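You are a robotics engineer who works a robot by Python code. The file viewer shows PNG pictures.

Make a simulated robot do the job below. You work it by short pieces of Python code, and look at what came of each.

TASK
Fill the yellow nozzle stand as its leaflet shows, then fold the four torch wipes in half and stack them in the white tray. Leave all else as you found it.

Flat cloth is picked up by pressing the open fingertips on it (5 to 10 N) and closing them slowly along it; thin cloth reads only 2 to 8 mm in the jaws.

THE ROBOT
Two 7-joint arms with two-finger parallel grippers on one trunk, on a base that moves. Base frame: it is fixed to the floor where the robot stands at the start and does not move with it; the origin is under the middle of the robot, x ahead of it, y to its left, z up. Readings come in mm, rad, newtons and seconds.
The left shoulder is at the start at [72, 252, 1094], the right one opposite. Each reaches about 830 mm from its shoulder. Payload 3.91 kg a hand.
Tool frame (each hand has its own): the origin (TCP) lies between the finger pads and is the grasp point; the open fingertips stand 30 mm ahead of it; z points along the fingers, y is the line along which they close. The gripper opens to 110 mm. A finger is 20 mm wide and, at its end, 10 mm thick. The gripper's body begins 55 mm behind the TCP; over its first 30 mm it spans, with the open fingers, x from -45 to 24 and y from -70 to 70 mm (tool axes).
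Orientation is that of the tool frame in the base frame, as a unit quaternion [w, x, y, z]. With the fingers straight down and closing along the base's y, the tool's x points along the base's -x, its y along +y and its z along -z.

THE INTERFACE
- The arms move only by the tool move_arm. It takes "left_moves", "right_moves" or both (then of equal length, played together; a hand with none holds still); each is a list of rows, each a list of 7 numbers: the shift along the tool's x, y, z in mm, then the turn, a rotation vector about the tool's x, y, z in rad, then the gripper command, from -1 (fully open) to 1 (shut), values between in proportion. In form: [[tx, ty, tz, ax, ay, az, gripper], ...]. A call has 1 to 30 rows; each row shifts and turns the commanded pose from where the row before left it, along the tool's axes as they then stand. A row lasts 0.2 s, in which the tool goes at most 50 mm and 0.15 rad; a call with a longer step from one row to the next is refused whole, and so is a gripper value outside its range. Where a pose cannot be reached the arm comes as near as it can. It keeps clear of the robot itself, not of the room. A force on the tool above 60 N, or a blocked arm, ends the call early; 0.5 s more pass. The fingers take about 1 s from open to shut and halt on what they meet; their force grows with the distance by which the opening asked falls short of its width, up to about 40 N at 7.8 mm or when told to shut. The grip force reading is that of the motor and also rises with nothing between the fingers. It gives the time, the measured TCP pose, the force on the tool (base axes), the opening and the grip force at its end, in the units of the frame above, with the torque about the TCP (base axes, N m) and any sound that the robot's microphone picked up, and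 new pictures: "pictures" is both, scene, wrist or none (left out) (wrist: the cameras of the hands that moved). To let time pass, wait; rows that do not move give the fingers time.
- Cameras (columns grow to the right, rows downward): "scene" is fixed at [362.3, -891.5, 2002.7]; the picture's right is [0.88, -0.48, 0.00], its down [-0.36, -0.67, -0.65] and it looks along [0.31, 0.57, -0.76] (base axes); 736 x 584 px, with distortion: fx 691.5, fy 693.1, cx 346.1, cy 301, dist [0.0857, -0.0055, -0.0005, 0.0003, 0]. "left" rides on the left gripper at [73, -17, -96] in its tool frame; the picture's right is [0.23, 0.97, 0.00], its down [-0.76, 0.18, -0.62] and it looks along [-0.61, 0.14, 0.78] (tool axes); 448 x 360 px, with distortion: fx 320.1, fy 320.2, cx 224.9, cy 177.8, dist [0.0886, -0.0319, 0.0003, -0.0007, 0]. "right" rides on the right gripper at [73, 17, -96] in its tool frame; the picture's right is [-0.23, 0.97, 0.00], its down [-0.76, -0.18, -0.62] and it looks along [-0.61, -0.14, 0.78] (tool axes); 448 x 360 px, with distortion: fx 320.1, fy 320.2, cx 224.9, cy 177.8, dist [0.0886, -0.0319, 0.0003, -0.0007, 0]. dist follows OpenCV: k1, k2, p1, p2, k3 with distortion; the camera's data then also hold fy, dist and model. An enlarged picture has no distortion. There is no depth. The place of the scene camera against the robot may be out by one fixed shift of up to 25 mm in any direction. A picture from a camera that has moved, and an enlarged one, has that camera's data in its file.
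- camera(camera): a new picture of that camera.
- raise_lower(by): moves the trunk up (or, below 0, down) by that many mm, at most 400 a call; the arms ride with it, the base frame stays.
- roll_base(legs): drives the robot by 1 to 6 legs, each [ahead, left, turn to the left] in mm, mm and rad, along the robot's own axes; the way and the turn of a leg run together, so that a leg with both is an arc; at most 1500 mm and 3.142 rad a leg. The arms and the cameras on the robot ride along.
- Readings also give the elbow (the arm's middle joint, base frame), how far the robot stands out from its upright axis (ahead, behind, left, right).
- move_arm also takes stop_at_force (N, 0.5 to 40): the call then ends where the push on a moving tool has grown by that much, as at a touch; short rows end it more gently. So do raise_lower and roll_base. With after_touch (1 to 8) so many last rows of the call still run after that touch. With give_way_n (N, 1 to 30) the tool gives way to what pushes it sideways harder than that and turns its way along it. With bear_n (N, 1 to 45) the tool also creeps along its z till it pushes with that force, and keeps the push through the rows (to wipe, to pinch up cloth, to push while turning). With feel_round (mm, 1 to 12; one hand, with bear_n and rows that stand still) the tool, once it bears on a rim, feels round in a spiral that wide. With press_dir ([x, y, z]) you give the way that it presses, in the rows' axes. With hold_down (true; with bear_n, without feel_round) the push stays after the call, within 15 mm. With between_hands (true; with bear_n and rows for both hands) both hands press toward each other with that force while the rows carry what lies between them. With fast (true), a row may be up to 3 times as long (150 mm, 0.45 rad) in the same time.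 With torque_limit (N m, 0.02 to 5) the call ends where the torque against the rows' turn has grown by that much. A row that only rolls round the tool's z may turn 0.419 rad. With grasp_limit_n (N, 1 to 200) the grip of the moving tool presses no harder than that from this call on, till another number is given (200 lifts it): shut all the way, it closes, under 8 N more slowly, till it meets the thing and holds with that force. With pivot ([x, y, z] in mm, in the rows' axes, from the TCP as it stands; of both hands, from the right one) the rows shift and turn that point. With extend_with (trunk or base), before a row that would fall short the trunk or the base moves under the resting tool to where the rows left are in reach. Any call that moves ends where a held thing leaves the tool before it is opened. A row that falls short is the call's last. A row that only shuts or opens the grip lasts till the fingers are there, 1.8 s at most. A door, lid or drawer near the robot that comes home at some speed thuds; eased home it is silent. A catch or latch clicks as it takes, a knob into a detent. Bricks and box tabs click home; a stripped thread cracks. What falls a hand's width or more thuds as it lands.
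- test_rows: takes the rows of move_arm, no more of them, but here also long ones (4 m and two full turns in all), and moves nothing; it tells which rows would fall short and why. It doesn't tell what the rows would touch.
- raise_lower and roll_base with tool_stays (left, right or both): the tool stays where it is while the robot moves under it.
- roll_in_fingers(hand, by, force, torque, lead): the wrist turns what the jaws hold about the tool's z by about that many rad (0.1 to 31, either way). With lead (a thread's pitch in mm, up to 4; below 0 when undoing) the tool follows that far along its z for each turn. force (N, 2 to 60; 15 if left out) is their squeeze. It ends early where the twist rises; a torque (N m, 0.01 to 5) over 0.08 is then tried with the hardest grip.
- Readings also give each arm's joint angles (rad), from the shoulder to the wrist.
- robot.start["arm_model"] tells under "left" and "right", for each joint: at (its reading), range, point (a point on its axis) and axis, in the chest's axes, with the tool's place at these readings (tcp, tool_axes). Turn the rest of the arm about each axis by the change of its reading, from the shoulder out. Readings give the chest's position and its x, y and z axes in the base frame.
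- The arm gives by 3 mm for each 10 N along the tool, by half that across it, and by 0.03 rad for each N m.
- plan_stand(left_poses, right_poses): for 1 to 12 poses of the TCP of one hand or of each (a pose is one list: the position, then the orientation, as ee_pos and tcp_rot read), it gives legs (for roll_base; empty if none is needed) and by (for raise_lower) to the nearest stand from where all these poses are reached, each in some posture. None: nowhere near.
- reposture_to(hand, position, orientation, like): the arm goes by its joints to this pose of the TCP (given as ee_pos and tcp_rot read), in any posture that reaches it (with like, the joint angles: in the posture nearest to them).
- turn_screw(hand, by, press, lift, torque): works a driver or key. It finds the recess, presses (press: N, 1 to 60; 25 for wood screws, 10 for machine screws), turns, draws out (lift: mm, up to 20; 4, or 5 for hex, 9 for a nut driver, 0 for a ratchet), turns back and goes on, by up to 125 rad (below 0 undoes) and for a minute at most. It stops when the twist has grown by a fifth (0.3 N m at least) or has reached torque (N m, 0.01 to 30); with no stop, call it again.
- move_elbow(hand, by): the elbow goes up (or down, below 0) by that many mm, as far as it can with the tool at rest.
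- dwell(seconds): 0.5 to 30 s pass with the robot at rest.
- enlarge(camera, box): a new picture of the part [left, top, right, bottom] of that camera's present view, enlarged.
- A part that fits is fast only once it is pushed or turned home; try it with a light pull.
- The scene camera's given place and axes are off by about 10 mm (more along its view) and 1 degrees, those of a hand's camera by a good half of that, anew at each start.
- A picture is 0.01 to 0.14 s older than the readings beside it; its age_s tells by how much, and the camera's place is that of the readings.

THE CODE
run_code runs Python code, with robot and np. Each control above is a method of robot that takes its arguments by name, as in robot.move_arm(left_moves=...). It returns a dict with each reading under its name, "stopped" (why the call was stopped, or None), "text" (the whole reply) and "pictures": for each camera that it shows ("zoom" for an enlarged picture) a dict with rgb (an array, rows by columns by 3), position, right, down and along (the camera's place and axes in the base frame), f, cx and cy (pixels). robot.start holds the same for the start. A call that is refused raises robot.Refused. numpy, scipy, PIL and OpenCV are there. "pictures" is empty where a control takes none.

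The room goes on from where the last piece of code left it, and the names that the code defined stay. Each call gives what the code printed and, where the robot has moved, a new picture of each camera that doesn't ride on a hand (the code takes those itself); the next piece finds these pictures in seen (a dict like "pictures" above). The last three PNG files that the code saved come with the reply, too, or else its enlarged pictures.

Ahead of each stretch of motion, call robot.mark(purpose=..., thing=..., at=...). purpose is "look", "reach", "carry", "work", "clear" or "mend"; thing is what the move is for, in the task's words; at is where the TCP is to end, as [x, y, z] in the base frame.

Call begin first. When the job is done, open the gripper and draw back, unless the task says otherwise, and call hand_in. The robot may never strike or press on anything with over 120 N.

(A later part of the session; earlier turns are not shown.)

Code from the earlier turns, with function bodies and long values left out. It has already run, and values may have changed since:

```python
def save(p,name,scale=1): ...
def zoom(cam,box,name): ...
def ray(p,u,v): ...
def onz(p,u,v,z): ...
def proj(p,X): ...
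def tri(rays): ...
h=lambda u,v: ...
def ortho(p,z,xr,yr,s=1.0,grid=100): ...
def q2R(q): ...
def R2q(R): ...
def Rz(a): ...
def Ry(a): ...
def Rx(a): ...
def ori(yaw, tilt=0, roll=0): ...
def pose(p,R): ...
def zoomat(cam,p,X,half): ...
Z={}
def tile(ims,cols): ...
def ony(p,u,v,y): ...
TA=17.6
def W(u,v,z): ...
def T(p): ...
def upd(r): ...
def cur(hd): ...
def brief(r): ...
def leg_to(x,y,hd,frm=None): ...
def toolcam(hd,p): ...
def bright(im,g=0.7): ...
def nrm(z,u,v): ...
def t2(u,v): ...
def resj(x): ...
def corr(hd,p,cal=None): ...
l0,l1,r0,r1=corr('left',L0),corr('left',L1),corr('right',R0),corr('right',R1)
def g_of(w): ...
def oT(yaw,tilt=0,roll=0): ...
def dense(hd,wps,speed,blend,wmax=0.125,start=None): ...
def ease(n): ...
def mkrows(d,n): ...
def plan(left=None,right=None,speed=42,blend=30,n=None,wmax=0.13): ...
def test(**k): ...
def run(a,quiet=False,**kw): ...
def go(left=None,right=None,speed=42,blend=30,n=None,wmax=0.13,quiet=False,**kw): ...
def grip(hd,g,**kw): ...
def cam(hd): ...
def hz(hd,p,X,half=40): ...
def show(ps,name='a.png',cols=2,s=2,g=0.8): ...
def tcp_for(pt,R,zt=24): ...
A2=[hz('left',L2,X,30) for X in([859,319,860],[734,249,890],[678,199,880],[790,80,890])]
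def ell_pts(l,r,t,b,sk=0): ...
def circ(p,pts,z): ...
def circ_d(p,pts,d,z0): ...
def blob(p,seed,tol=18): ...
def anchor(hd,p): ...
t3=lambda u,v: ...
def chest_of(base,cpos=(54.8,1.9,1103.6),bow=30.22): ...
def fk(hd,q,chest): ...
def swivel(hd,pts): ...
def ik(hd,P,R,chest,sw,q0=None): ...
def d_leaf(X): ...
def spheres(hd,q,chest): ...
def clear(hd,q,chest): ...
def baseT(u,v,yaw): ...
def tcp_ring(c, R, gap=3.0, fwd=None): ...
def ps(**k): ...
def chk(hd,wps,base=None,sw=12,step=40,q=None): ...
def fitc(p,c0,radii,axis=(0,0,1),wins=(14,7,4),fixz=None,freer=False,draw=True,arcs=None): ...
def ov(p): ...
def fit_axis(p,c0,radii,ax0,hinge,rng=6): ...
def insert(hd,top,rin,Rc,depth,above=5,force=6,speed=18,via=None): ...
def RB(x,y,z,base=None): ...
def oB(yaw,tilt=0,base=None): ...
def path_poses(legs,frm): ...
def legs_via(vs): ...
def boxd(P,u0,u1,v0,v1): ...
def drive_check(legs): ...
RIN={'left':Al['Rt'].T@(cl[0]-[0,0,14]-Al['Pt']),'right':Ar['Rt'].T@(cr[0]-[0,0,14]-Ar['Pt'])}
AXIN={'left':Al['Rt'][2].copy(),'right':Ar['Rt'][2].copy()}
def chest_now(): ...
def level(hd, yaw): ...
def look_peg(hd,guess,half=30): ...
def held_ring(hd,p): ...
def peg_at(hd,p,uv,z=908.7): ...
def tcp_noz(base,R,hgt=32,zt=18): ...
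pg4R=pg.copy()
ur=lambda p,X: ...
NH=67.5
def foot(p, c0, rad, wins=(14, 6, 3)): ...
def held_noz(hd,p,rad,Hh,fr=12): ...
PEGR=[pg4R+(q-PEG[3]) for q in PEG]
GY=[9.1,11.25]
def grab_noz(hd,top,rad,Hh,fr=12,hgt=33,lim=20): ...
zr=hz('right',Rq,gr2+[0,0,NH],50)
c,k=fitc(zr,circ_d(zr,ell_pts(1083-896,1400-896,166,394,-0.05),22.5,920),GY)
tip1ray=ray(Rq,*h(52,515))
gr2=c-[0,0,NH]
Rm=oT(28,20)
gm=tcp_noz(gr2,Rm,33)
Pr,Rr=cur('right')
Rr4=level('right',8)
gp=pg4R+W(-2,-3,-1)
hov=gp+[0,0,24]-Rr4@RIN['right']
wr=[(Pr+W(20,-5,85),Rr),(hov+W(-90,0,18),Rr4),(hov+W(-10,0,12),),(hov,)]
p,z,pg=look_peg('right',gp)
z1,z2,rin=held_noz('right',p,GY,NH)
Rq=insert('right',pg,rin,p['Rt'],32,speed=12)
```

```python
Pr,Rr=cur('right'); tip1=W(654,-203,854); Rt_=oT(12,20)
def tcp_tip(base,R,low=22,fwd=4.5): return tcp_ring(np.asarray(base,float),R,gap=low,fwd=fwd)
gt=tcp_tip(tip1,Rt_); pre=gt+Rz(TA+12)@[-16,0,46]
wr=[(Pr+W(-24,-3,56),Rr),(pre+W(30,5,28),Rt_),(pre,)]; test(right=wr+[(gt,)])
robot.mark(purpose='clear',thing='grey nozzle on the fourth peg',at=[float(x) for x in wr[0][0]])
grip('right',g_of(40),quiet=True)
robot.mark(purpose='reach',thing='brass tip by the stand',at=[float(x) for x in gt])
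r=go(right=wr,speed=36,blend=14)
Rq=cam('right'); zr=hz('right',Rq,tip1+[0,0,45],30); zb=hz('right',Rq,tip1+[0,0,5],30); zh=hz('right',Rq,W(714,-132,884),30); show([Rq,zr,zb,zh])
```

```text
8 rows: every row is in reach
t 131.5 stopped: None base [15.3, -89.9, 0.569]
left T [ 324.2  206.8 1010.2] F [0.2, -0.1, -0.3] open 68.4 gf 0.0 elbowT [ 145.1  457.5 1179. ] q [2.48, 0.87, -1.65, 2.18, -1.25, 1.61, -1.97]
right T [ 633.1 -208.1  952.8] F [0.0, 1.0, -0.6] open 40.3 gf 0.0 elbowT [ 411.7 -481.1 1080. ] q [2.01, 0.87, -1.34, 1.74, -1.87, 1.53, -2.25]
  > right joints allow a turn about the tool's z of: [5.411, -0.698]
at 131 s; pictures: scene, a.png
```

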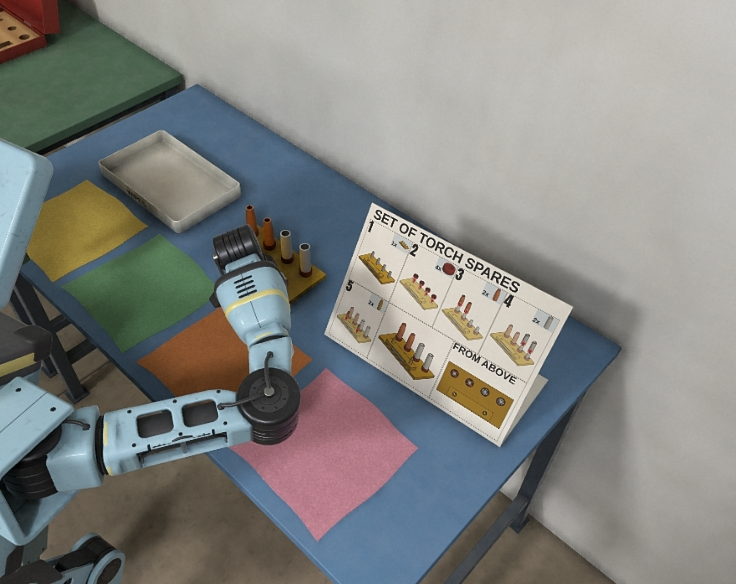

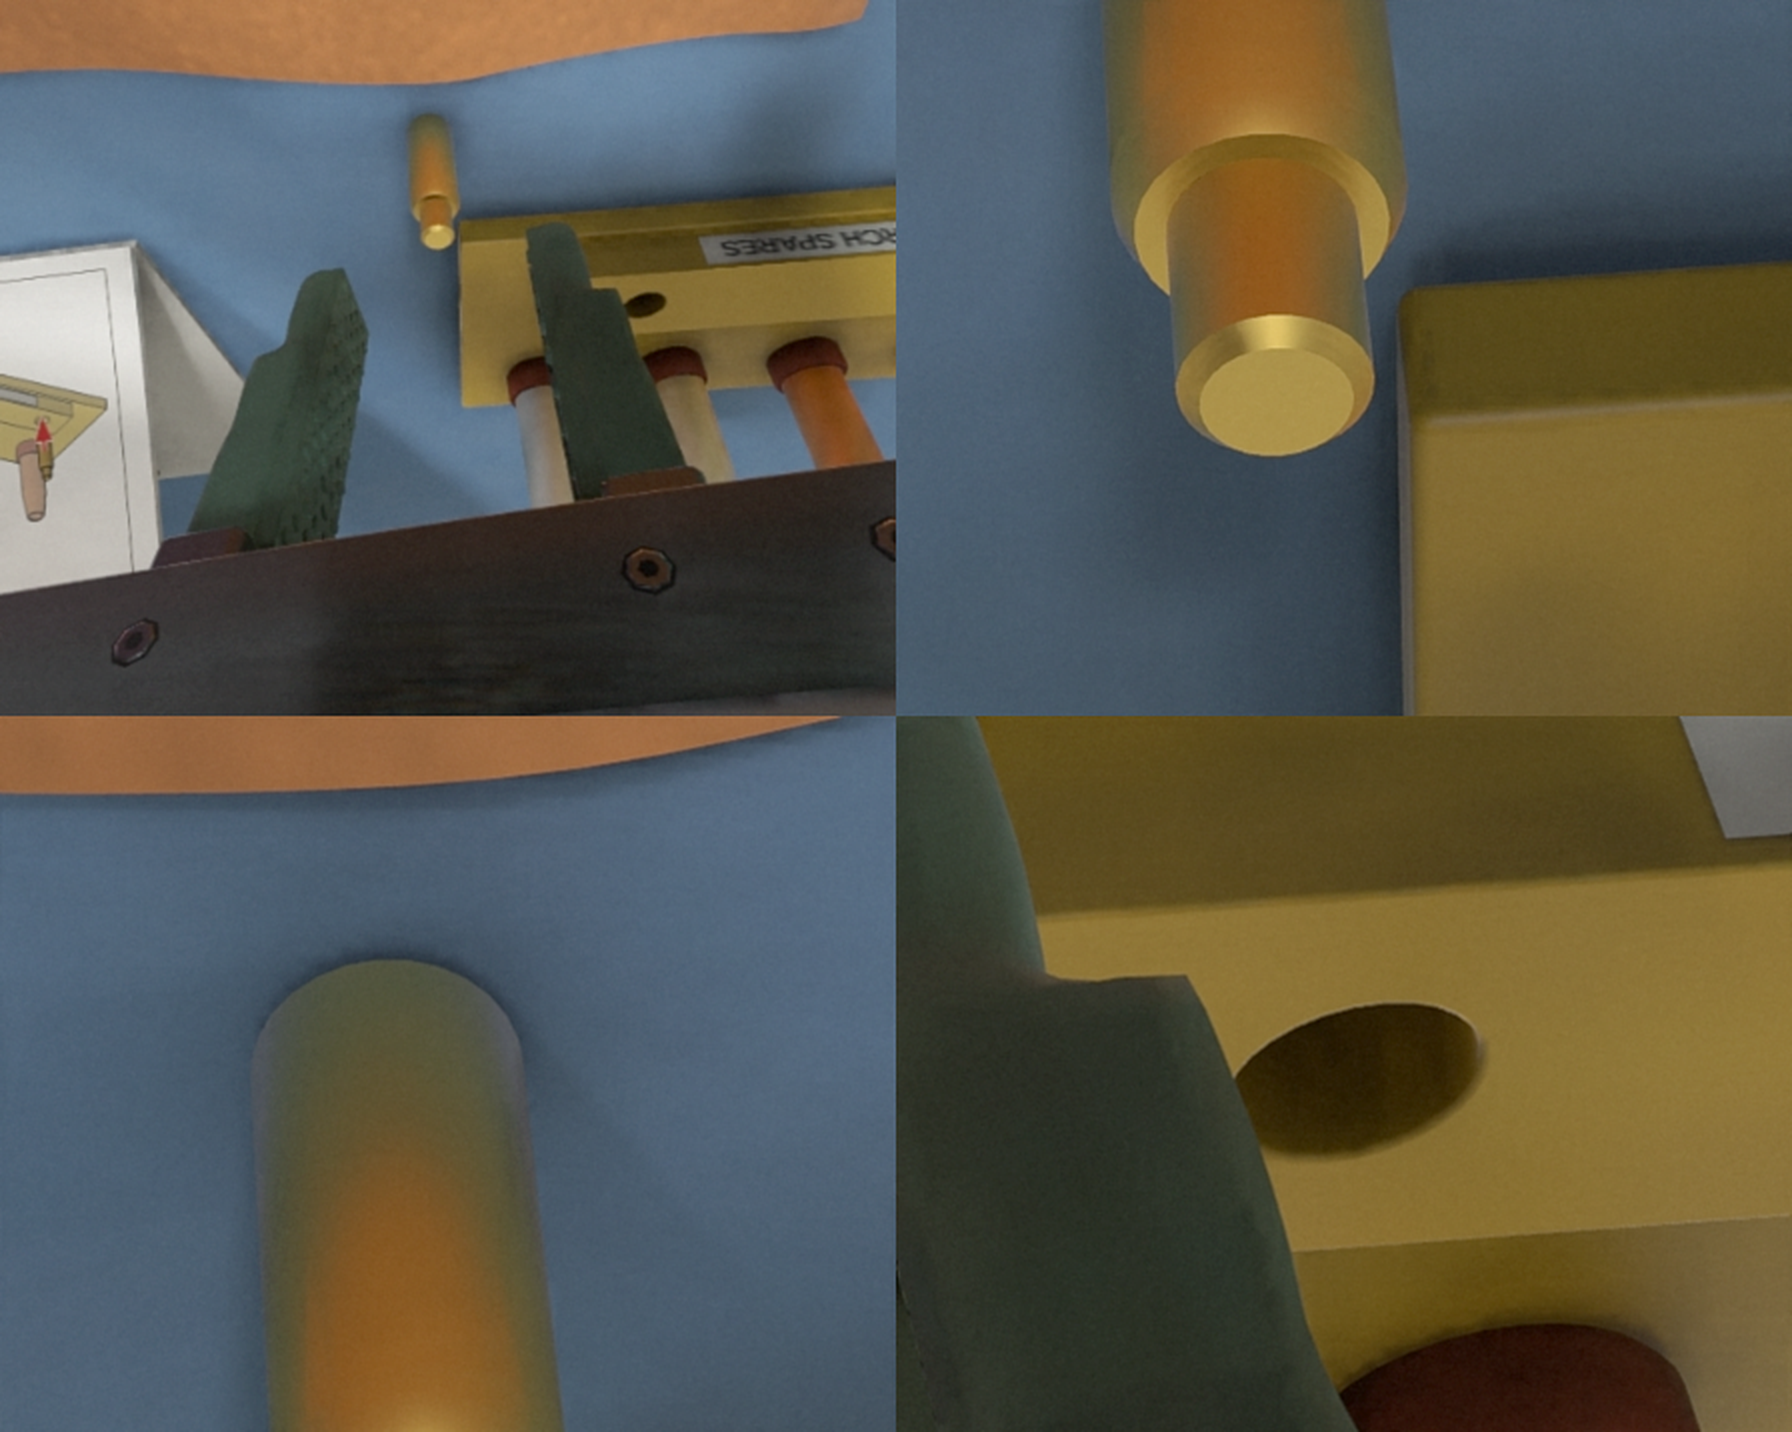

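```python
np.set_printoptions(precision=2,suppress=True)
for zt0 in(854,855.5,857):
    X=onz(zb,*h(388,1075-716),zt0+1); b,rr,k=foot(zb,np.r_[X[:2],zt0+1],7,wins=(25,8,3))
    o,d=ray(zr,*h(1277-896,403)); s=((b-o)[:2]@d[:2])/(d[:2]@d[:2]); top=o+s*d
    c,r2_,k2=fitc(zr,top,[3.5],fixz=top[2],freer=True,wins=(6,3))
    o,d=ray(zr,*h(1263-896,232)); s=((b-o)[:2]@d[:2])/(d[:2]@d[:2]); shd=o+s*d
    print(zt0,T(b),rr,k,'top',T(c),r2_,k2,'shoulder',shd[2]-zt0)
for zz in(883,885,887):
    X=onz(zh,*h(1357-896,1081-716),zz); print('hole',zz,[ (T(a),b_,c_) for a,b_,c_ in [fitc(zh,X,[7.5],fixz=zz,freer=True,wins=(8,4,3))]])
X=onz(A2[2],*h(439,236),880); c,rr,k=fitc(A2[2],X,[7.5],fixz=880,freer=True); print('hole1 L',T(c),rr,k)
for dd in(14,16,18,20,22,24): print(dd,[np.linalg.norm(onz(A2[2],*h(u,v-716),880-dd)[:2]-c[:2]).round(2) for u,v in((372,840),(420,925),(510,960),(555,952))])
np.set_printoptions(precision=1,suppress=True)
```

```text
854 [ 657.13 -205.78  855.  ] 6.93 40 top [ 657.11 -206.01  898.3 ] [3.54] 69 shoulder 33.582627221277335
855.5 [ 655.92 -205.84  856.5 ] 6.86 40 top [ 655.9  -206.05  899.4 ] [3.51] 68 shoulder 33.28414410930645
857 [ 654.72 -205.89  858.  ] 6.8 40 top [ 654.7 -206.1  900.5] [3.47] 68 shoulder 32.98046373275963
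hole 883 [(array([ 715.57, -131.01,  883.  ]), array([7.74]), np.int64(50))]
hole 885 [(array([ 712.76, -132.2 ,  885.  ]), array([7.62]), np.int64(49))]
hole 887 [(array([ 709.98, -133.33,  887.  ]), array([7.55]), np.int64(50))]
hole1 L [708.48 -16.6  880.  ] [7.7] 52
14 [np.float64(7.0), np.float64(6.66), np.float64(6.7), np.float64(7.11)]
16 [np.float64(7.55), np.float64(7.7), np.float64(7.59), np.float64(7.69)]
18 [np.float64(8.19), np.float64(8.74), np.float64(8.52), np.float64(8.36)]
20 [np.float64(8.91), np.float64(9.79), np.float64(9.48), np.float64(9.1)]
22 [np.float64(9.69), np.float64(10.85), np.float64(10.46), np.float64(9.9)]
24 [np.float64(10.51), np.float64(11.9), np.float64(11.45), np.float64(10.74)]
at 131 s; pictures: none, as the robot has not moved
```

```python
TH=44.; anchor('right',zr); tip1=W(656.3,-205.9,855); gt=tcp_tip(tip1,Rt_,19.5,5)
r=go(right=[(gt+Rz(TA+12)@[-3,0,18],Rt_,g_of(34)),(gt,)],speed=20,blend=8)
def meas_tip(hd,base,p=None):
    p=cam(hd) if p is None else p
    z1=hz(hd,p,base+[0,0,TH],30); t,k=fitc(z1,base+[0,0,TH],[3.52],wins=(12,6,3)); z2=hz(hd,p,base+[0,0,3],30)
    out=[]
    for dz in(-1.5,0,1.5):
        zb_=base[2]+dz; tt=onz(z1,*proj(z1,t)[0],zb_+TH); b,rr,k2=foot(z2,np.r_[tt[:2],zb_+1],6.9,wins=(20,8,3)); out.append((zb_,tt,b,rr,k2)); print(round(zb_,1),'top',np.round(T(tt),2).tolist(),'foot',np.round(T(b),2).tolist(),rr,k2)
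    print('top by size',T(t),k); return p,z1,z2,out
p,z1,z2,out=meas_tip('right',tip1); print(p['Rt'].T@(out[1][1]-[0,0,16]-p['Pt'])); show([p,ov(z1),ov(z2)])
```

```text
t 132.7 stopped: None base [15.3, -89.9, 0.569]
left T [ 324.2  206.8 1010.2] F [0.3, -0.2, -0.4] open 68.4 gf 0.0 elbowT [ 146.   457.3 1179. ] q [2.48, 0.87, -1.65, 2.18, -1.25, 1.61, -1.97]
right T [ 649.9 -207.1  906.5] F [-0.3, 1.2, -0.6] open 35.3 gf 0.1 elbowT [ 413.7 -475.5 1059.9] q [1.93, 0.85, -1.37, 1.68, -1.94, 1.43, -2.27]
  > right joints allow a turn about the tool's z of: [5.76, -0.698]
853.5 top [657.89, -206.05, 897.5] foot [657.14, -205.87, 854.5] 6.92 40
855.0 top [655.53, -206.14, 899.0] foot [655.67, -205.93, 856.0] 6.83 40
856.5 top [653.18, -206.23, 900.5] foot [654.2, -205.99, 857.5] 6.74 40
top by size [ 656.2 -206.1  898.6] 68
[ 3.1  0.2 23.8]
at 133 s; pictures: scene, a.png
```

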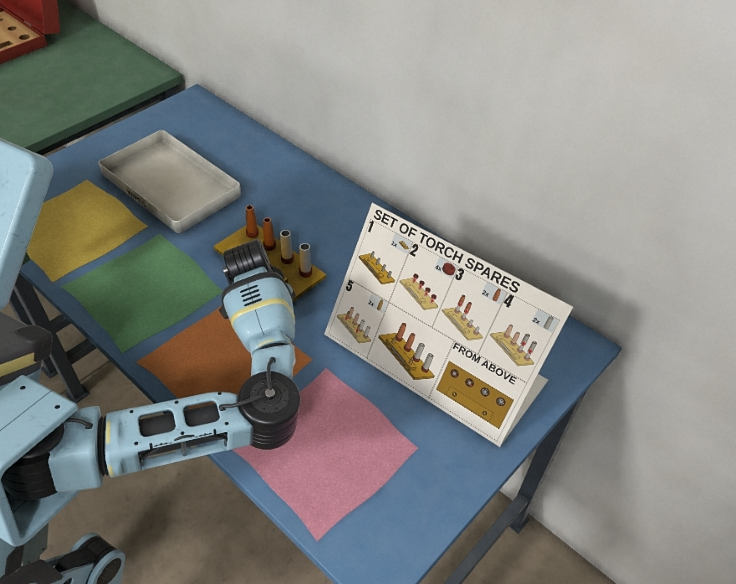

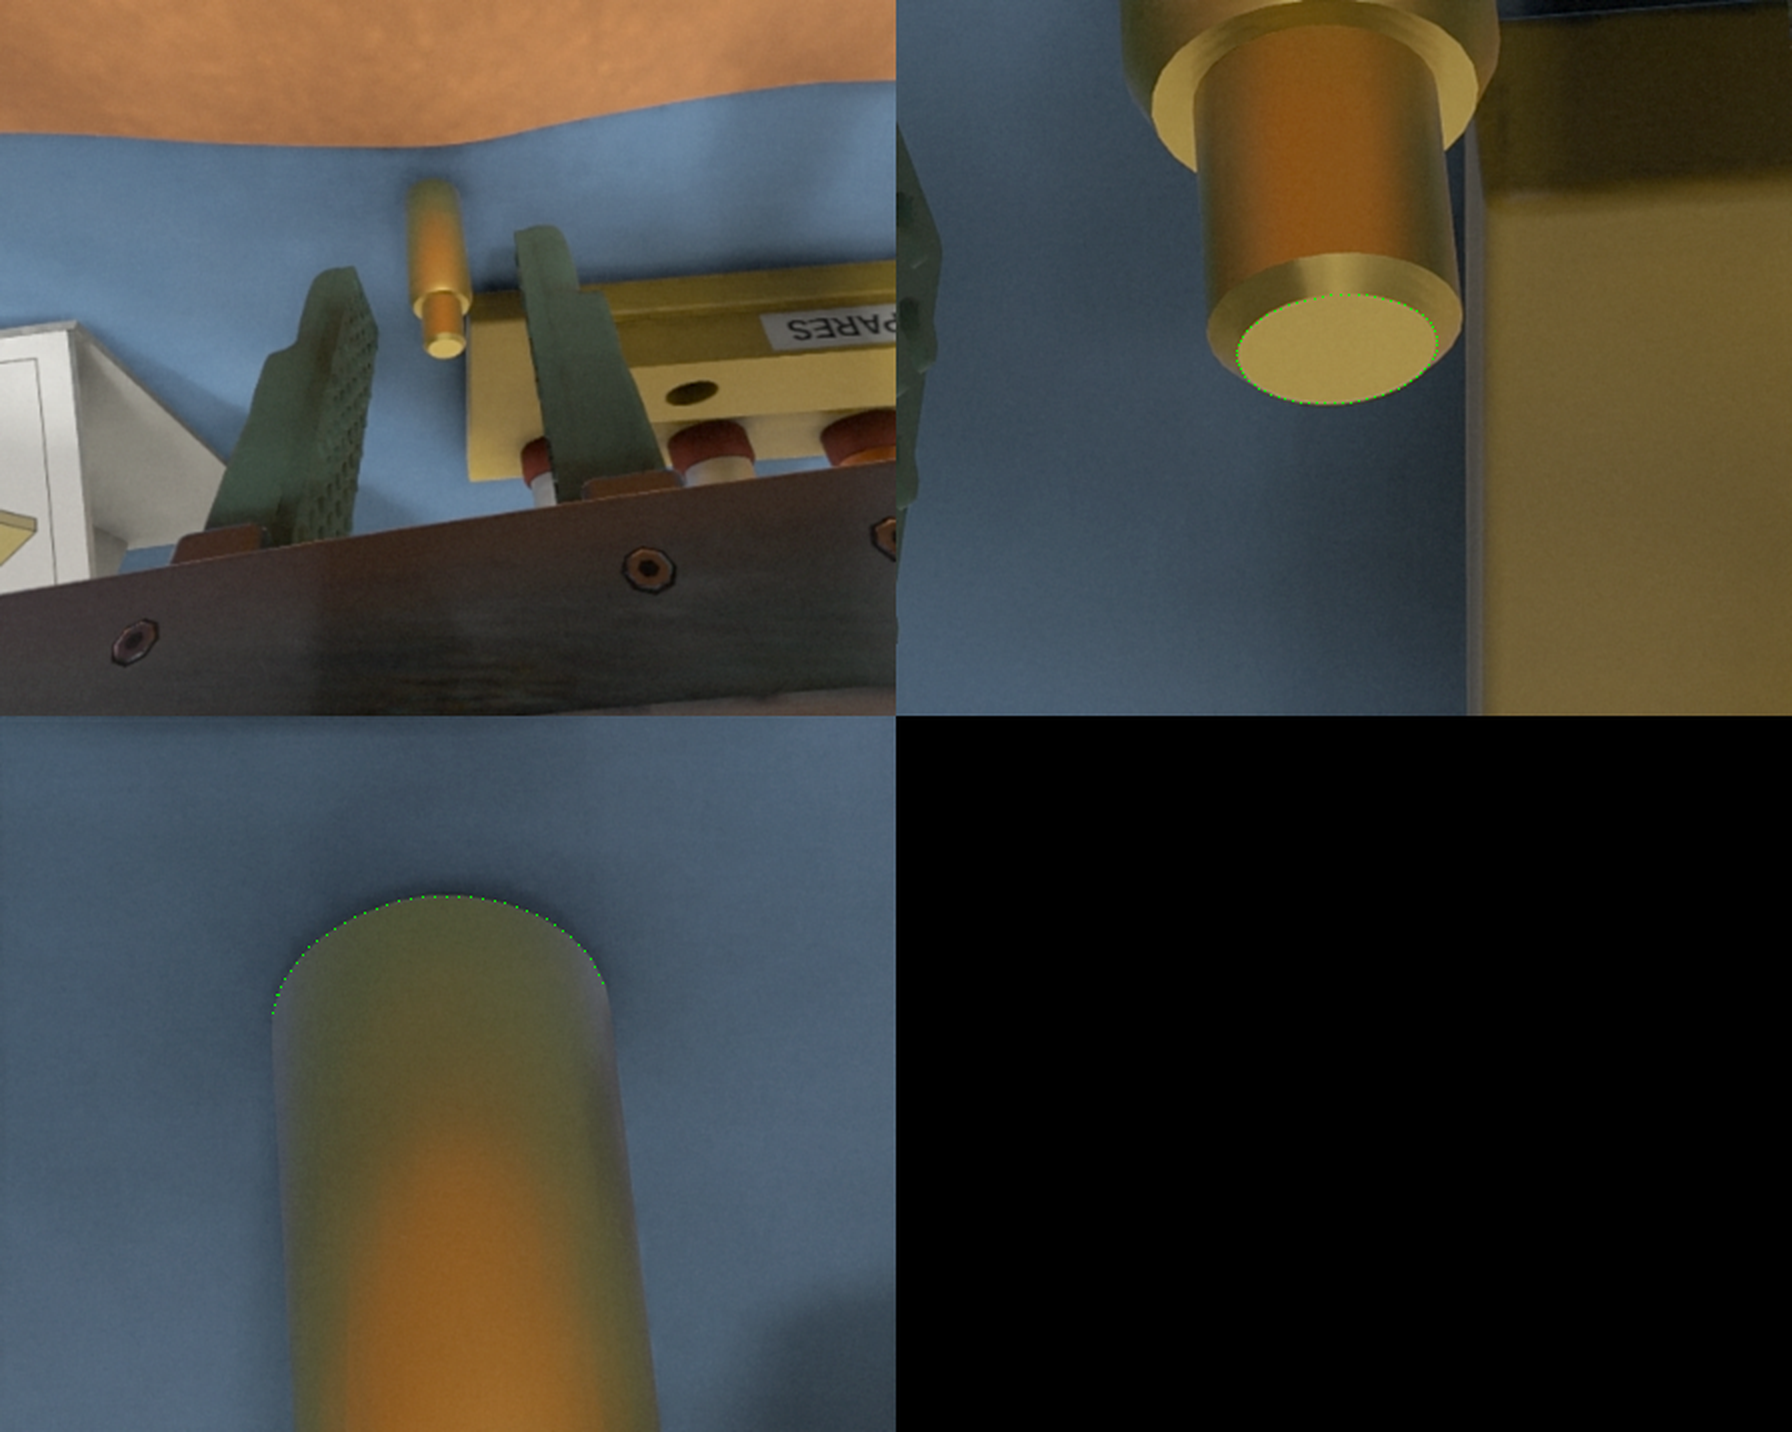

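```python
r=grip('right',1,grasp_limit_n=20)
tip1=W(656.0,-206.0,854.7); p,z1,z2,out=meas_tip('right',tip1); anchor('right',p)
base_=np.r_[(out[1][1][:2]+out[1][2][:2])/2,out[1][0]]; RIN['right']=p['Rt'].T@(base_-p['Pt']); AXIN['right']=p['Rt'][2].copy(); print(RIN['right'])
H1=W(712.5,-11,884); Rh=level('right',20); hov=H1+[0,0,22]-Rh@RIN['right']; Pr,Rr=cur('right')
wr=[(Pr+W(0,5,62),Rr),(hov+W(-18,-30,16),Rh),(hov,)]
test(right=wr+[(hov-[0,0,40],)]); chk('right',wr+[(hov-[0,0,38],)],None,sw=-8,step=100)
if 12<r['right_opening']<15:
    robot.mark(purpose='carry',thing='brass tip to the left hole',at=[float(x) for x in hov-[0,0,38]])
    r=go(right=wr,speed=38,blend=18)
    p=cam('right'); zh=hz('right',p,H1,30); zt_=hz('right',p,p['Pt']+p['Rt']@RIN['right'],30); zn=hz('right',p,PEGR[1]+[0,0,-32],45); show([p,zh,zt_,zn])
```

```text
t 134.1 stopped: None base [15.4, -89.9, 0.569]
left T [ 324.2  206.8 1010.2] F [0.3, -0.2, -0.4] open 68.4 gf 0.0 elbowT [ 146.   457.3 1179. ] q [2.48, 0.87, -1.65, 2.18, -1.25, 1.61, -1.97]
right T [ 649.9 -206.9  906.7] F [-0.2, 1.2, -0.5] open 12.9 gf 17.9 elbowT [ 413.7 -475.5 1059.9] q [1.93, 0.85, -1.37, 1.68, -1.94, 1.43, -2.27]
  > right joints allow a turn about the tool's z of: [5.76, -0.698]
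853.2 top [658.4, -205.71, 897.2] foot [657.44, -205.88, 854.2] 6.94 40
854.7 top [656.05, -205.8, 898.7] foot [655.98, -205.94, 855.7] 6.86 40
856.2 top [653.7, -205.9, 900.2] foot [654.5, -206.0, 857.2] 6.77 40
top by size [ 655.8 -205.8  898.8] 68
[12.4  0.1 50.8]
9 rows: every row is in reach
[ 650.4 -207.3  906.7] 0 (90, 415, 62) [1.93, 0.85, -1.36, 1.67, -1.94, 1.44, -2.28]
[ 654.1 -187.2  967. ] 0 (122, 411, 122) [2.07, 0.79, -1.38, 1.62, -1.85, 1.52, -2.29]
[ 671.5 -115.8  971.6] 0 (149, 393, 126) [2.09, 0.58, -1.39, 1.44, -1.85, 1.5, -2.33]
[691.2 -43.9 970.5] 0 (194, 374, 125) [2.11, 0.36, -1.4, 1.17, -1.86, 1.46, -2.43]
[707.2 -13.2 920. ] 0 (209, 358, 75) [2.04, 0.24, -1.43, 0.98, -1.9, 1.37, -2.48]
t 136.3 stopped: None base [15.3, -89.9, 0.569]
left T [ 324.3  206.9 1010.2] F [0.1, -0.2, -0.3] open 68.4 gf 0.1 elbowT [ 146.2  457.4 1180. ] q [2.48, 0.87, -1.65, 2.18, -1.25, 1.61, -1.97]
right T [705.7 -11.7 957.5] F [-0.5, 1.3, -0.7] open 12.9 gf 18.4 elbowT [ 454.  -274.  1092.9] q [2.08, 0.23, -1.36, 0.98, -1.91, 1.44, -2.5]
  > right joints allow a turn about the tool's z of: [5.76, -0.524]
at 136 s; pictures: scene, a.png
```

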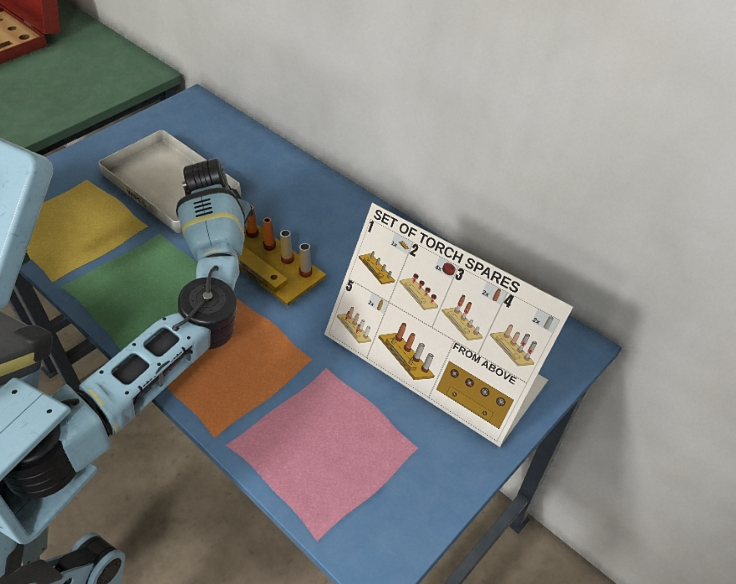

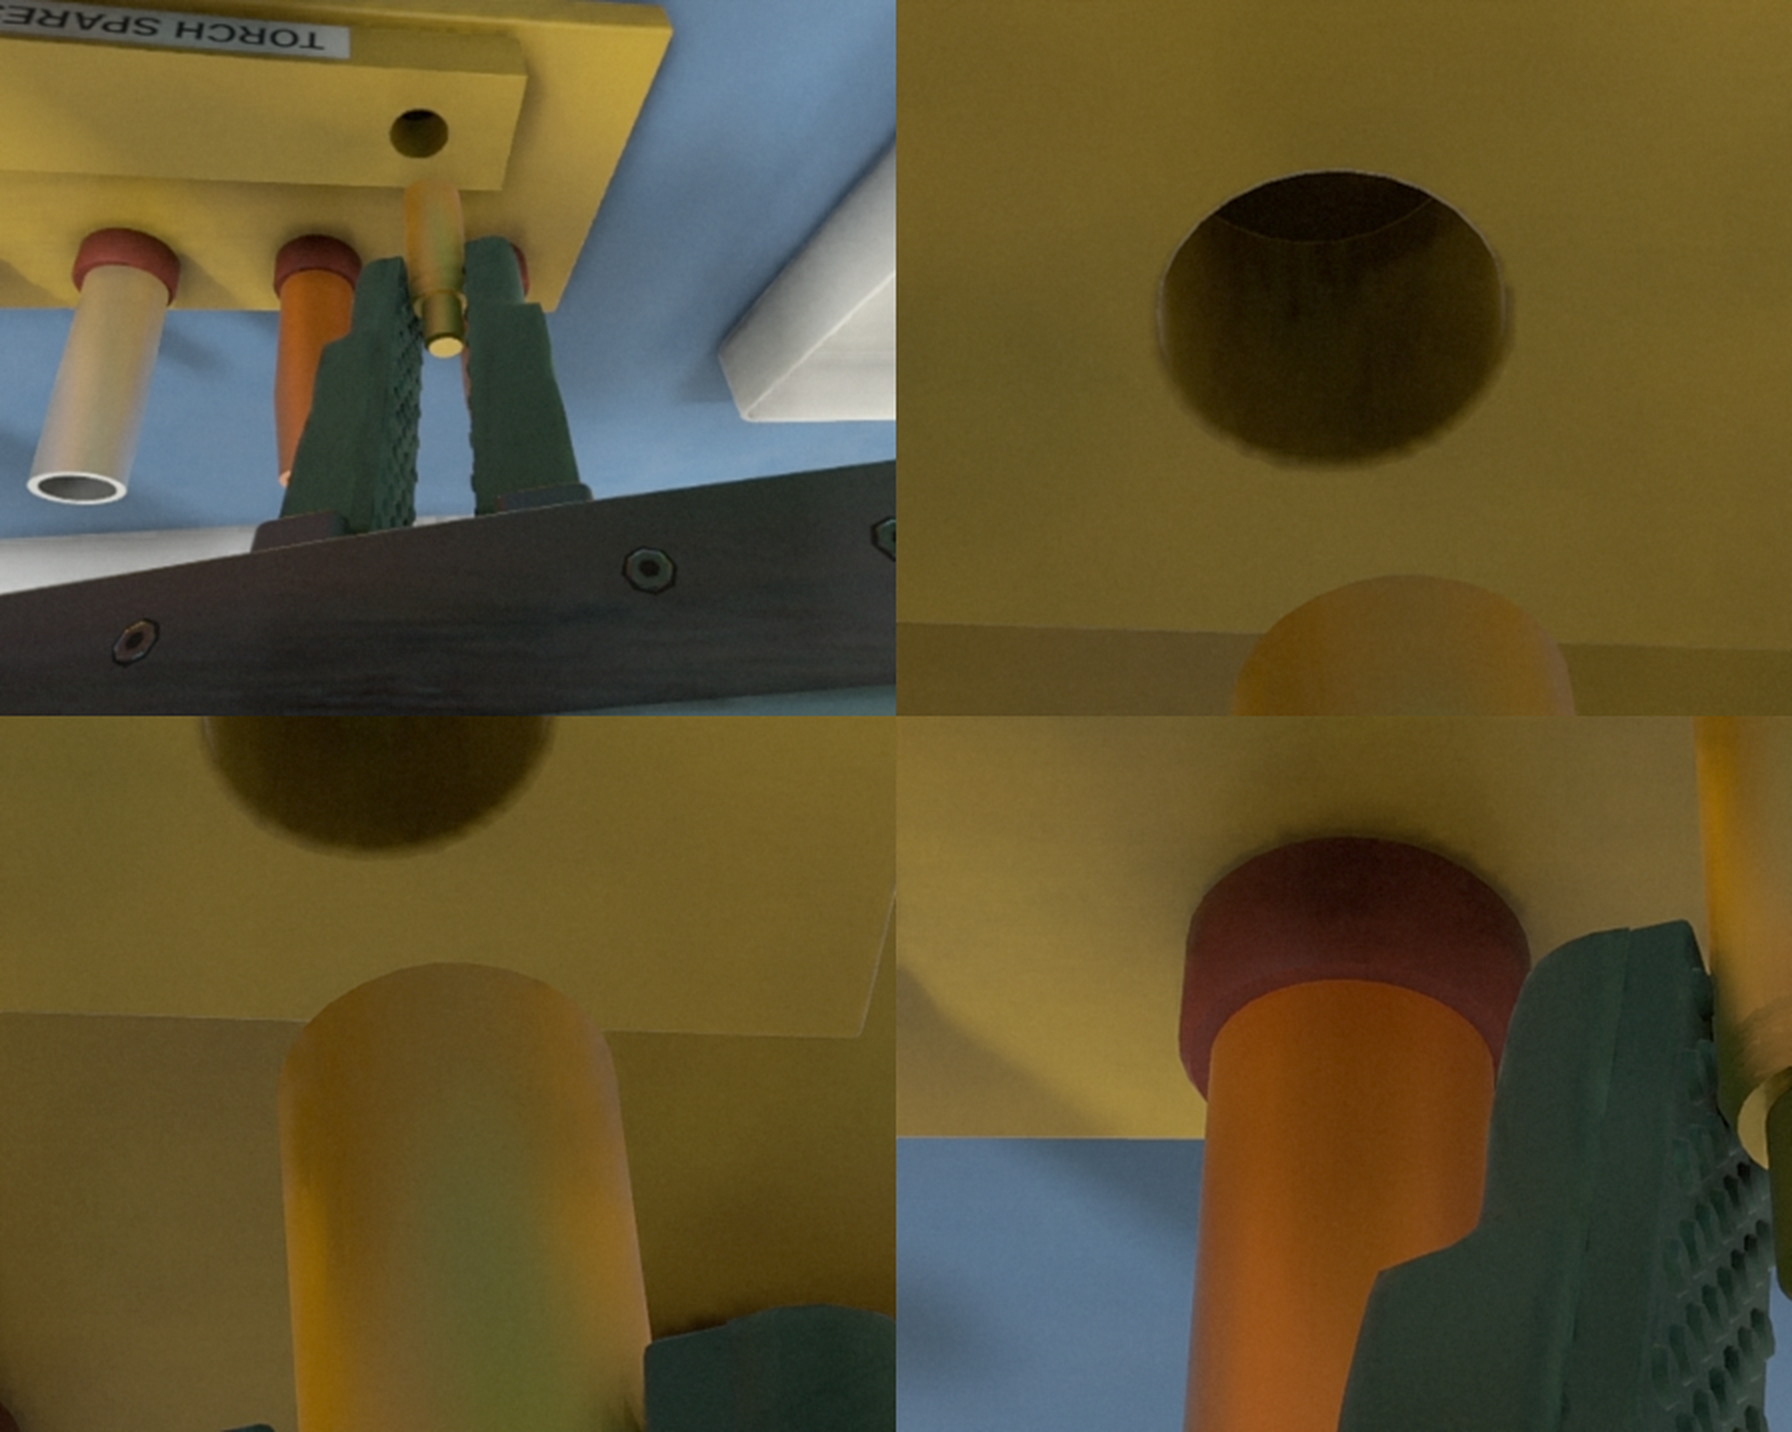

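```python
np.set_printoptions(precision=2,suppress=True)
X=onz(p,*h(76,487),949); zg=hz('right',p,X,34); cg,k=fitc(zg,X,GY); print('grey top',T(cg),k)
zH=cg[2]-NH-14+16
for zz in(zH-1.5,zH,zH+1.5):
    X=onz(zh,*h(1333-896,316),zz); c,rr,k=fitc(zh,X,[7.5],fixz=zz,freer=True,wins=(8,4,3),draw=(zz==zH)); print(round(zz,1),T(c),rr,k,'rel grey',T(c-cg),[np.linalg.norm(onz(zh,*h(u-896,v),zz-16)[:2]-c[:2]).round(2) for u,v in((1222,215),(1320,241),(1430,203))])
    if zz==zH: hc=c
b0=p['Pt']+p['Rt']@RIN['right']; b,rr,k=foot(zt_,b0+[0,0,1],6.86,wins=(8,4,3)); print('foot',T(b),rr,k,'told',T(b0))
np.set_printoptions(precision=1,suppress=True); show([ov(zg),ov(zh),ov(zt_)])
```

```text
grey top [ 778.77 -100.22  950.48] 115
883.5 [711.23 -11.63 883.48] [7.68] 57 rel grey [-67.54  88.59 -67.  ] [np.float64(7.92), np.float64(8.31), np.float64(8.43)]
885.0 [710.02 -11.83 884.98] [7.6] 57 rel grey [-68.75  88.39 -65.5 ] [np.float64(7.95), np.float64(8.35), np.float64(8.45)]
886.5 [708.82 -12.03 886.48] [7.51] 57 rel grey [-69.95  88.18 -64.  ] [np.float64(7.97), np.float64(8.39), np.float64(8.47)]
foot [711.6  -10.09 906.2 ] 6.85 40 told [711.61 -10.07 905.2 ]
at 136 s; pictures: a.png
```

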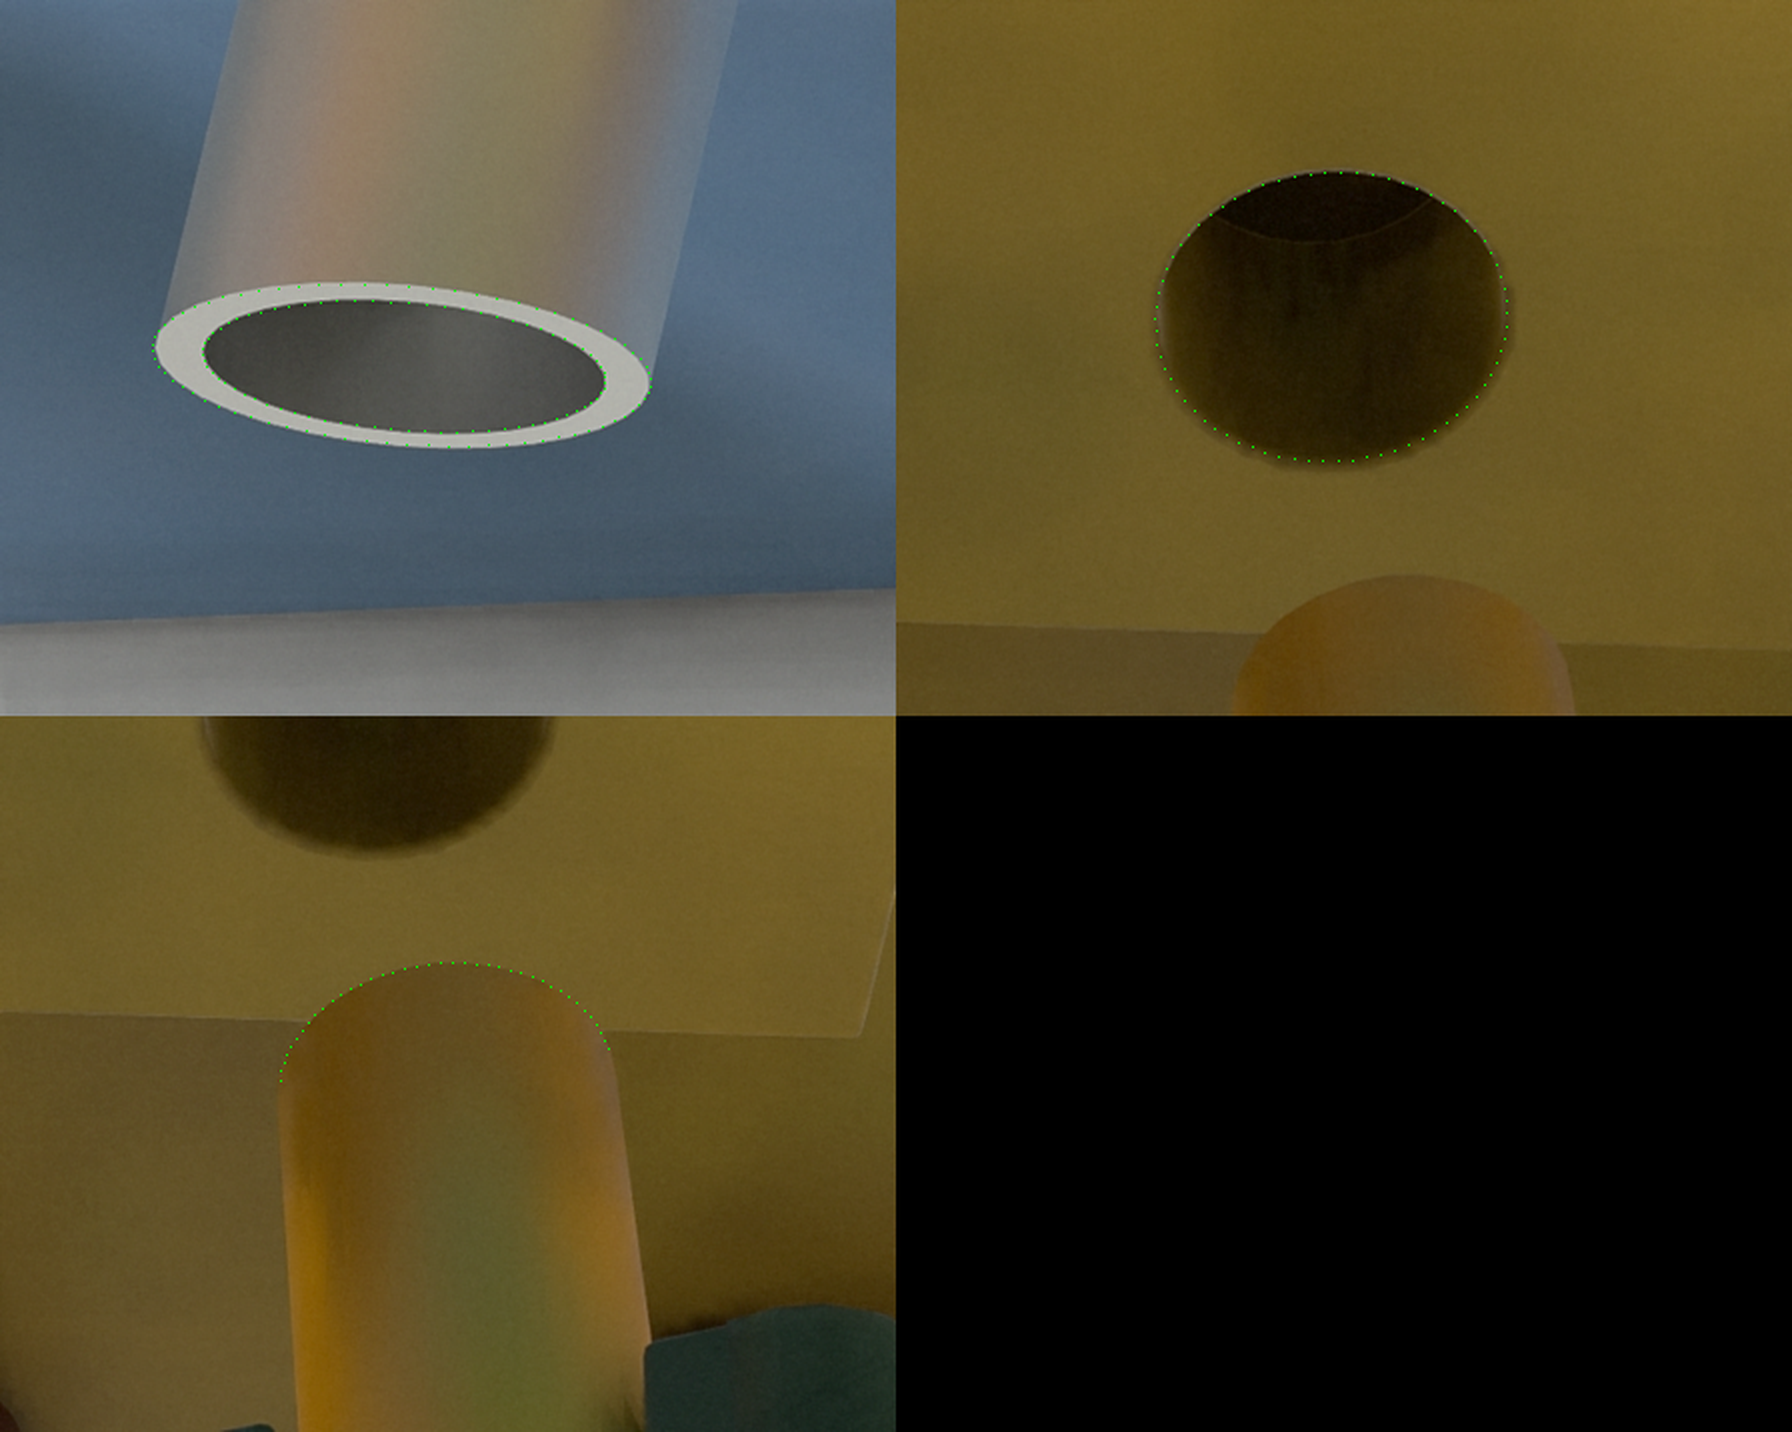

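```python
anchor('right',p); hc=onz(zh,*proj(zh,hc)[0],884.3); print(T(hc))
Rq=insert('right',hc,RIN['right'],p['Rt'],15.5,above=4,force=4,speed=10)
show([Rq,hz('right',Rq,hc,45)])
```

```text
[710.6 -11.7 884.3]
off at mouth [ 0.7 -0.4  4.5]
t 139.1 stopped: stopped in row 5 (right hand): the force on the tool changed by as much as was asked; the commanded pose now lies on the row's line, as far along as the tool got base [15.4, -89.9, 0.569]
left T [ 324.1  206.9 1010.1] F [0.2, -0.1, -0.2] open 68.4 gf 0.1 elbowT [ 146.2  457.4 1179. ] q [2.48, 0.87, -1.65, 2.18, -1.25, 1.61, -1.97]
right T [704.2 -13.1 921.4] F [-0.3, 1.0, -0.5] open 12.9 gf 18.0 elbowT [ 453.9 -279.3 1074.1] q [2.02, 0.24, -1.39, 1.0, -1.94, 1.39, -2.47]
  > right joints allow a turn about the tool's z of: [5.76, -0.524]
  > stopped in row 5 (right hand): the force on the tool changed by as much as was asked; the commanded pose now lies on the row's line, as far along as the tool got
ended at [ -0.7   0.2 -15. ] wanted -15.5
at 139 s; pictures: scene, a.png
```

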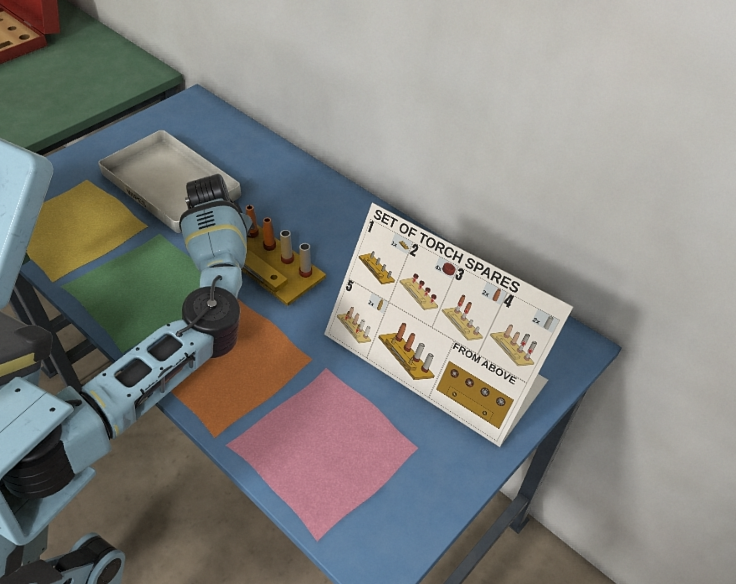

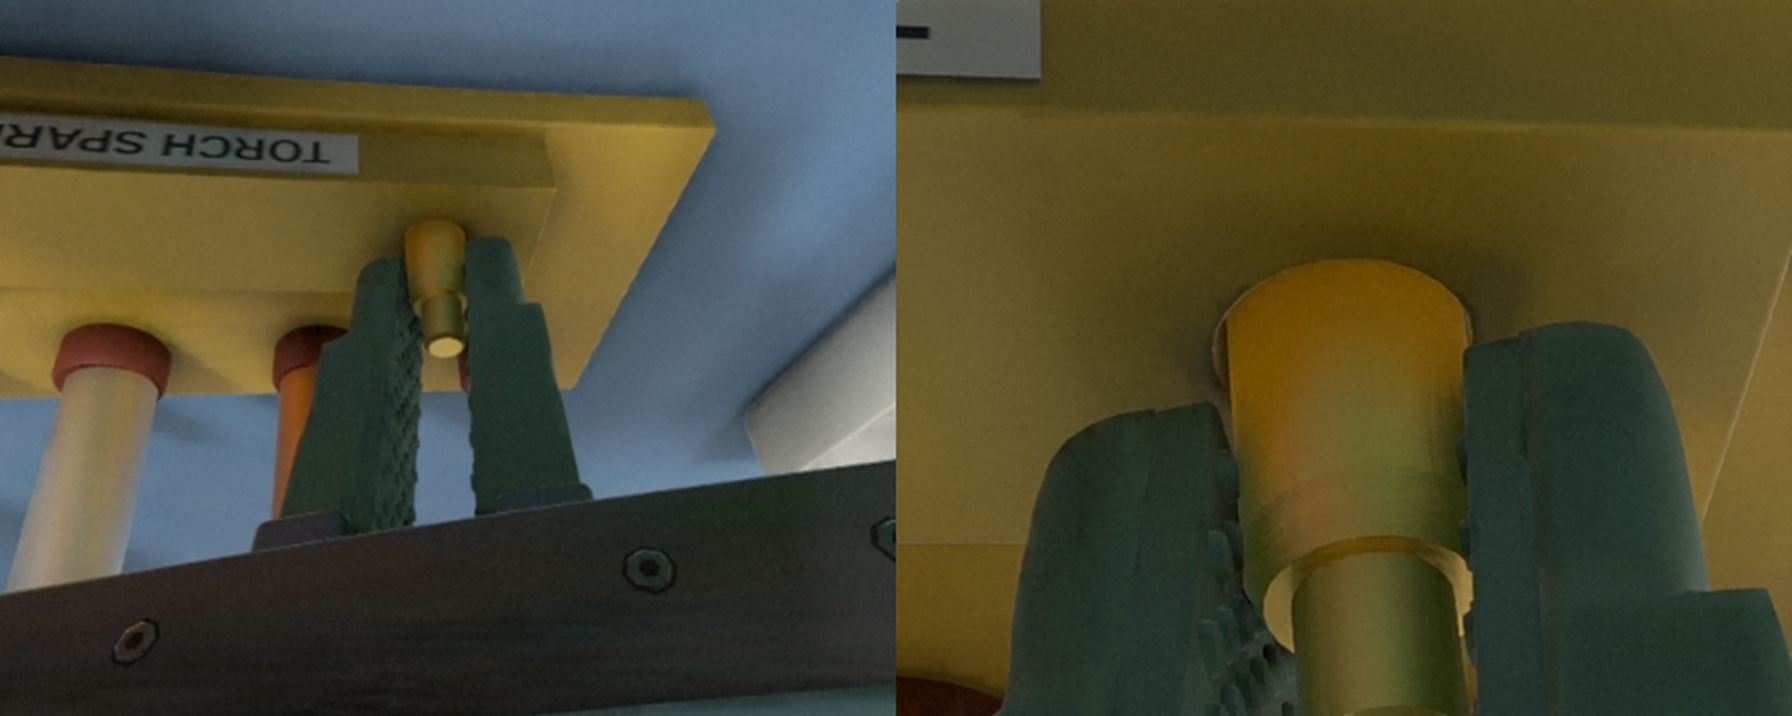

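```python
t2=W(1029,-598,856); res=[]
LF=[W(695,-306,850),W(741,-725,850),W(852,-290,1105)]
for b in [(220,-980,55),(280,-1020,58),(330,-1040,62),(380,-1050,68),(330,-1040,75)]:
    c=chest_of(baseT(*b)); q=[1.87,0.86,-1.28,1.04,-1.96,1.05,-2.76]
    for yaw,t in((45,40),(55,35),(55,45),(62,42),(70,45)):
        R=oT(yaw,t); g=tcp_tip(t2,R,19.5,1); q,e=ik('right',g,R,c,-8,q); q2,e2=ik('right',g+Rz(TA+yaw)@[-45,0,25],R,c,-8,q)
        print(b,yaw,t,round(e),clear('right',q,c),clear('right',q2,c),round(q[3],2),round(q[6],2))
```

```text
(220, -980, 55) 45 40 0 (-4, 38, 54) (-35, 70, 79) 0.94 -2.68
(220, -980, 55) 55 35 10 (3, 29, 56) (-12, 47, 81) 0.84 -2.95
(220, -980, 55) 55 45 0 (15, 29, 45) (2, 55, 70) 1.0 -2.89
(220, -980, 55) 62 42 20 (11, 34, 49) (14, 42, 76) 1.02 -2.95
(220, -980, 55) 70 45 45 (13, 44, 39) (25, 51, 65) 1.15 -2.95
(280, -1020, 58) 45 40 0 (0, 38, 54) (-35, 70, 79) 1.16 -2.43
(280, -1020, 58) 55 35 0 (17, 21, 56) (-12, 47, 81) 1.04 -2.76
(280, -1020, 58) 55 45 0 (15, 29, 45) (2, 55, 70) 1.23 -2.6
(280, -1020, 58) 62 42 0 (28, 17, 52) (17, 38, 77) 1.15 -2.86
(280, -1020, 58) 70 45 11 (39, 17, 43) (45, 25, 69) 1.19 -2.95
(330, -1040, 62) 45 40 0 (0, 38, 54) (-35, 70, 79) 1.38 -2.25
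(330, -1040, 62) 55 35 0 (17, 21, 56) (-12, 47, 81) 1.29 -2.55
(330, -1040, 62) 55 45 0 (15, 29, 45) (2, 55, 70) 1.44 -2.39
(330, -1040, 62) 62 42 0 (28, 17, 52) (17, 38, 77) 1.38 -2.63
(330, -1040, 62) 70 45 0 (48, 8, 45) (46, 23, 70) 1.38 -2.83
(380, -1050, 68) 45 40 0 (0, 38, 54) (-35, 58, 79) 1.62 -2.08
(380, -1050, 68) 55 35 0 (17, 21, 56) (-12, 47, 81) 1.55 -2.36
(380, -1050, 68) 55 45 0 (15, 29, 45) (2, 55, 70) 1.68 -2.22
(380, -1050, 68) 62 42 0 (28, 17, 52) (17, 38, 77) 1.63 -2.43
(380, -1050, 68) 70 45 0 (48, 8, 45) (46, 23, 70) 1.63 -2.61
(330, -1040, 75) 45 40 0 (0, 38, 54) (-35, 70, 79) 1.61 -2.2
(330, -1040, 75) 55 35 0 (17, 21, 56) (-12, 47, 81) 1.53 -2.5
(330, -1040, 75) 55 45 0 (15, 29, 45) (2, 55, 70) 1.66 -2.36
(330, -1040, 75) 62 42 0 (28, 17, 52) (17, 38, 77) 1.6 -2.59
(330, -1040, 75) 70 45 0 (48, 8, 45) (46, 23, 70) 1.59 -2.8
at 139 s; pictures: none, as the robot has not moved
```

```python
Pr,Rr=cur('right'); wr=[(Pr+Rz(TA+20)@[-14,0,50],Rr),(RB(440,-235,1005),oB(0,28),g_of(44))]
test(right=wr)
robot.mark(purpose='clear',thing='brass tip in the left hole',at=[float(x) for x in wr[-1][0]])
grip('right',g_of(32),quiet=True); r=go(right=wr,blend=14)
lg=legs_via([(60,-850,50),(325,-1020,65)]); print(np.round(lg,2),drive_check(lg))
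S4=robot.camera(camera='scene')['pictures']['scene']; zoom('scene',[205,195,335,310],'a.png');
```

```text
10 rows: every row is in reach
t 142.3 stopped: None base [15.4, -89.8, 0.571]
left T [ 324.3  207.  1010.1] F [0.2, -0.2, -0.5] open 68.4 gf 0.1 elbowT [ 145.   457.5 1179.2] q [2.48, 0.87, -1.65, 2.18, -1.25, 1.61, -1.97]
right T [ 472.8 -202.5 1005.1] F [-0.1, 1.6, -0.8] open 44.8 gf 0.1 elbowT [ 382.4 -525.1 1098. ] q [2.06, 1.03, -1.23, 2.4, -1.83, 1.69, -1.83]
  > right joints allow a turn about the tool's z of: [4.887, -1.222]
[[-353.2 -690.     0.6]
 [  -1.  -315.7    0.3]] {'table': 103, 'leg': 65, 'cab': 92, 'leaf': 68, 'wall': 119}
at 142 s; pictures: scene, a.png
```

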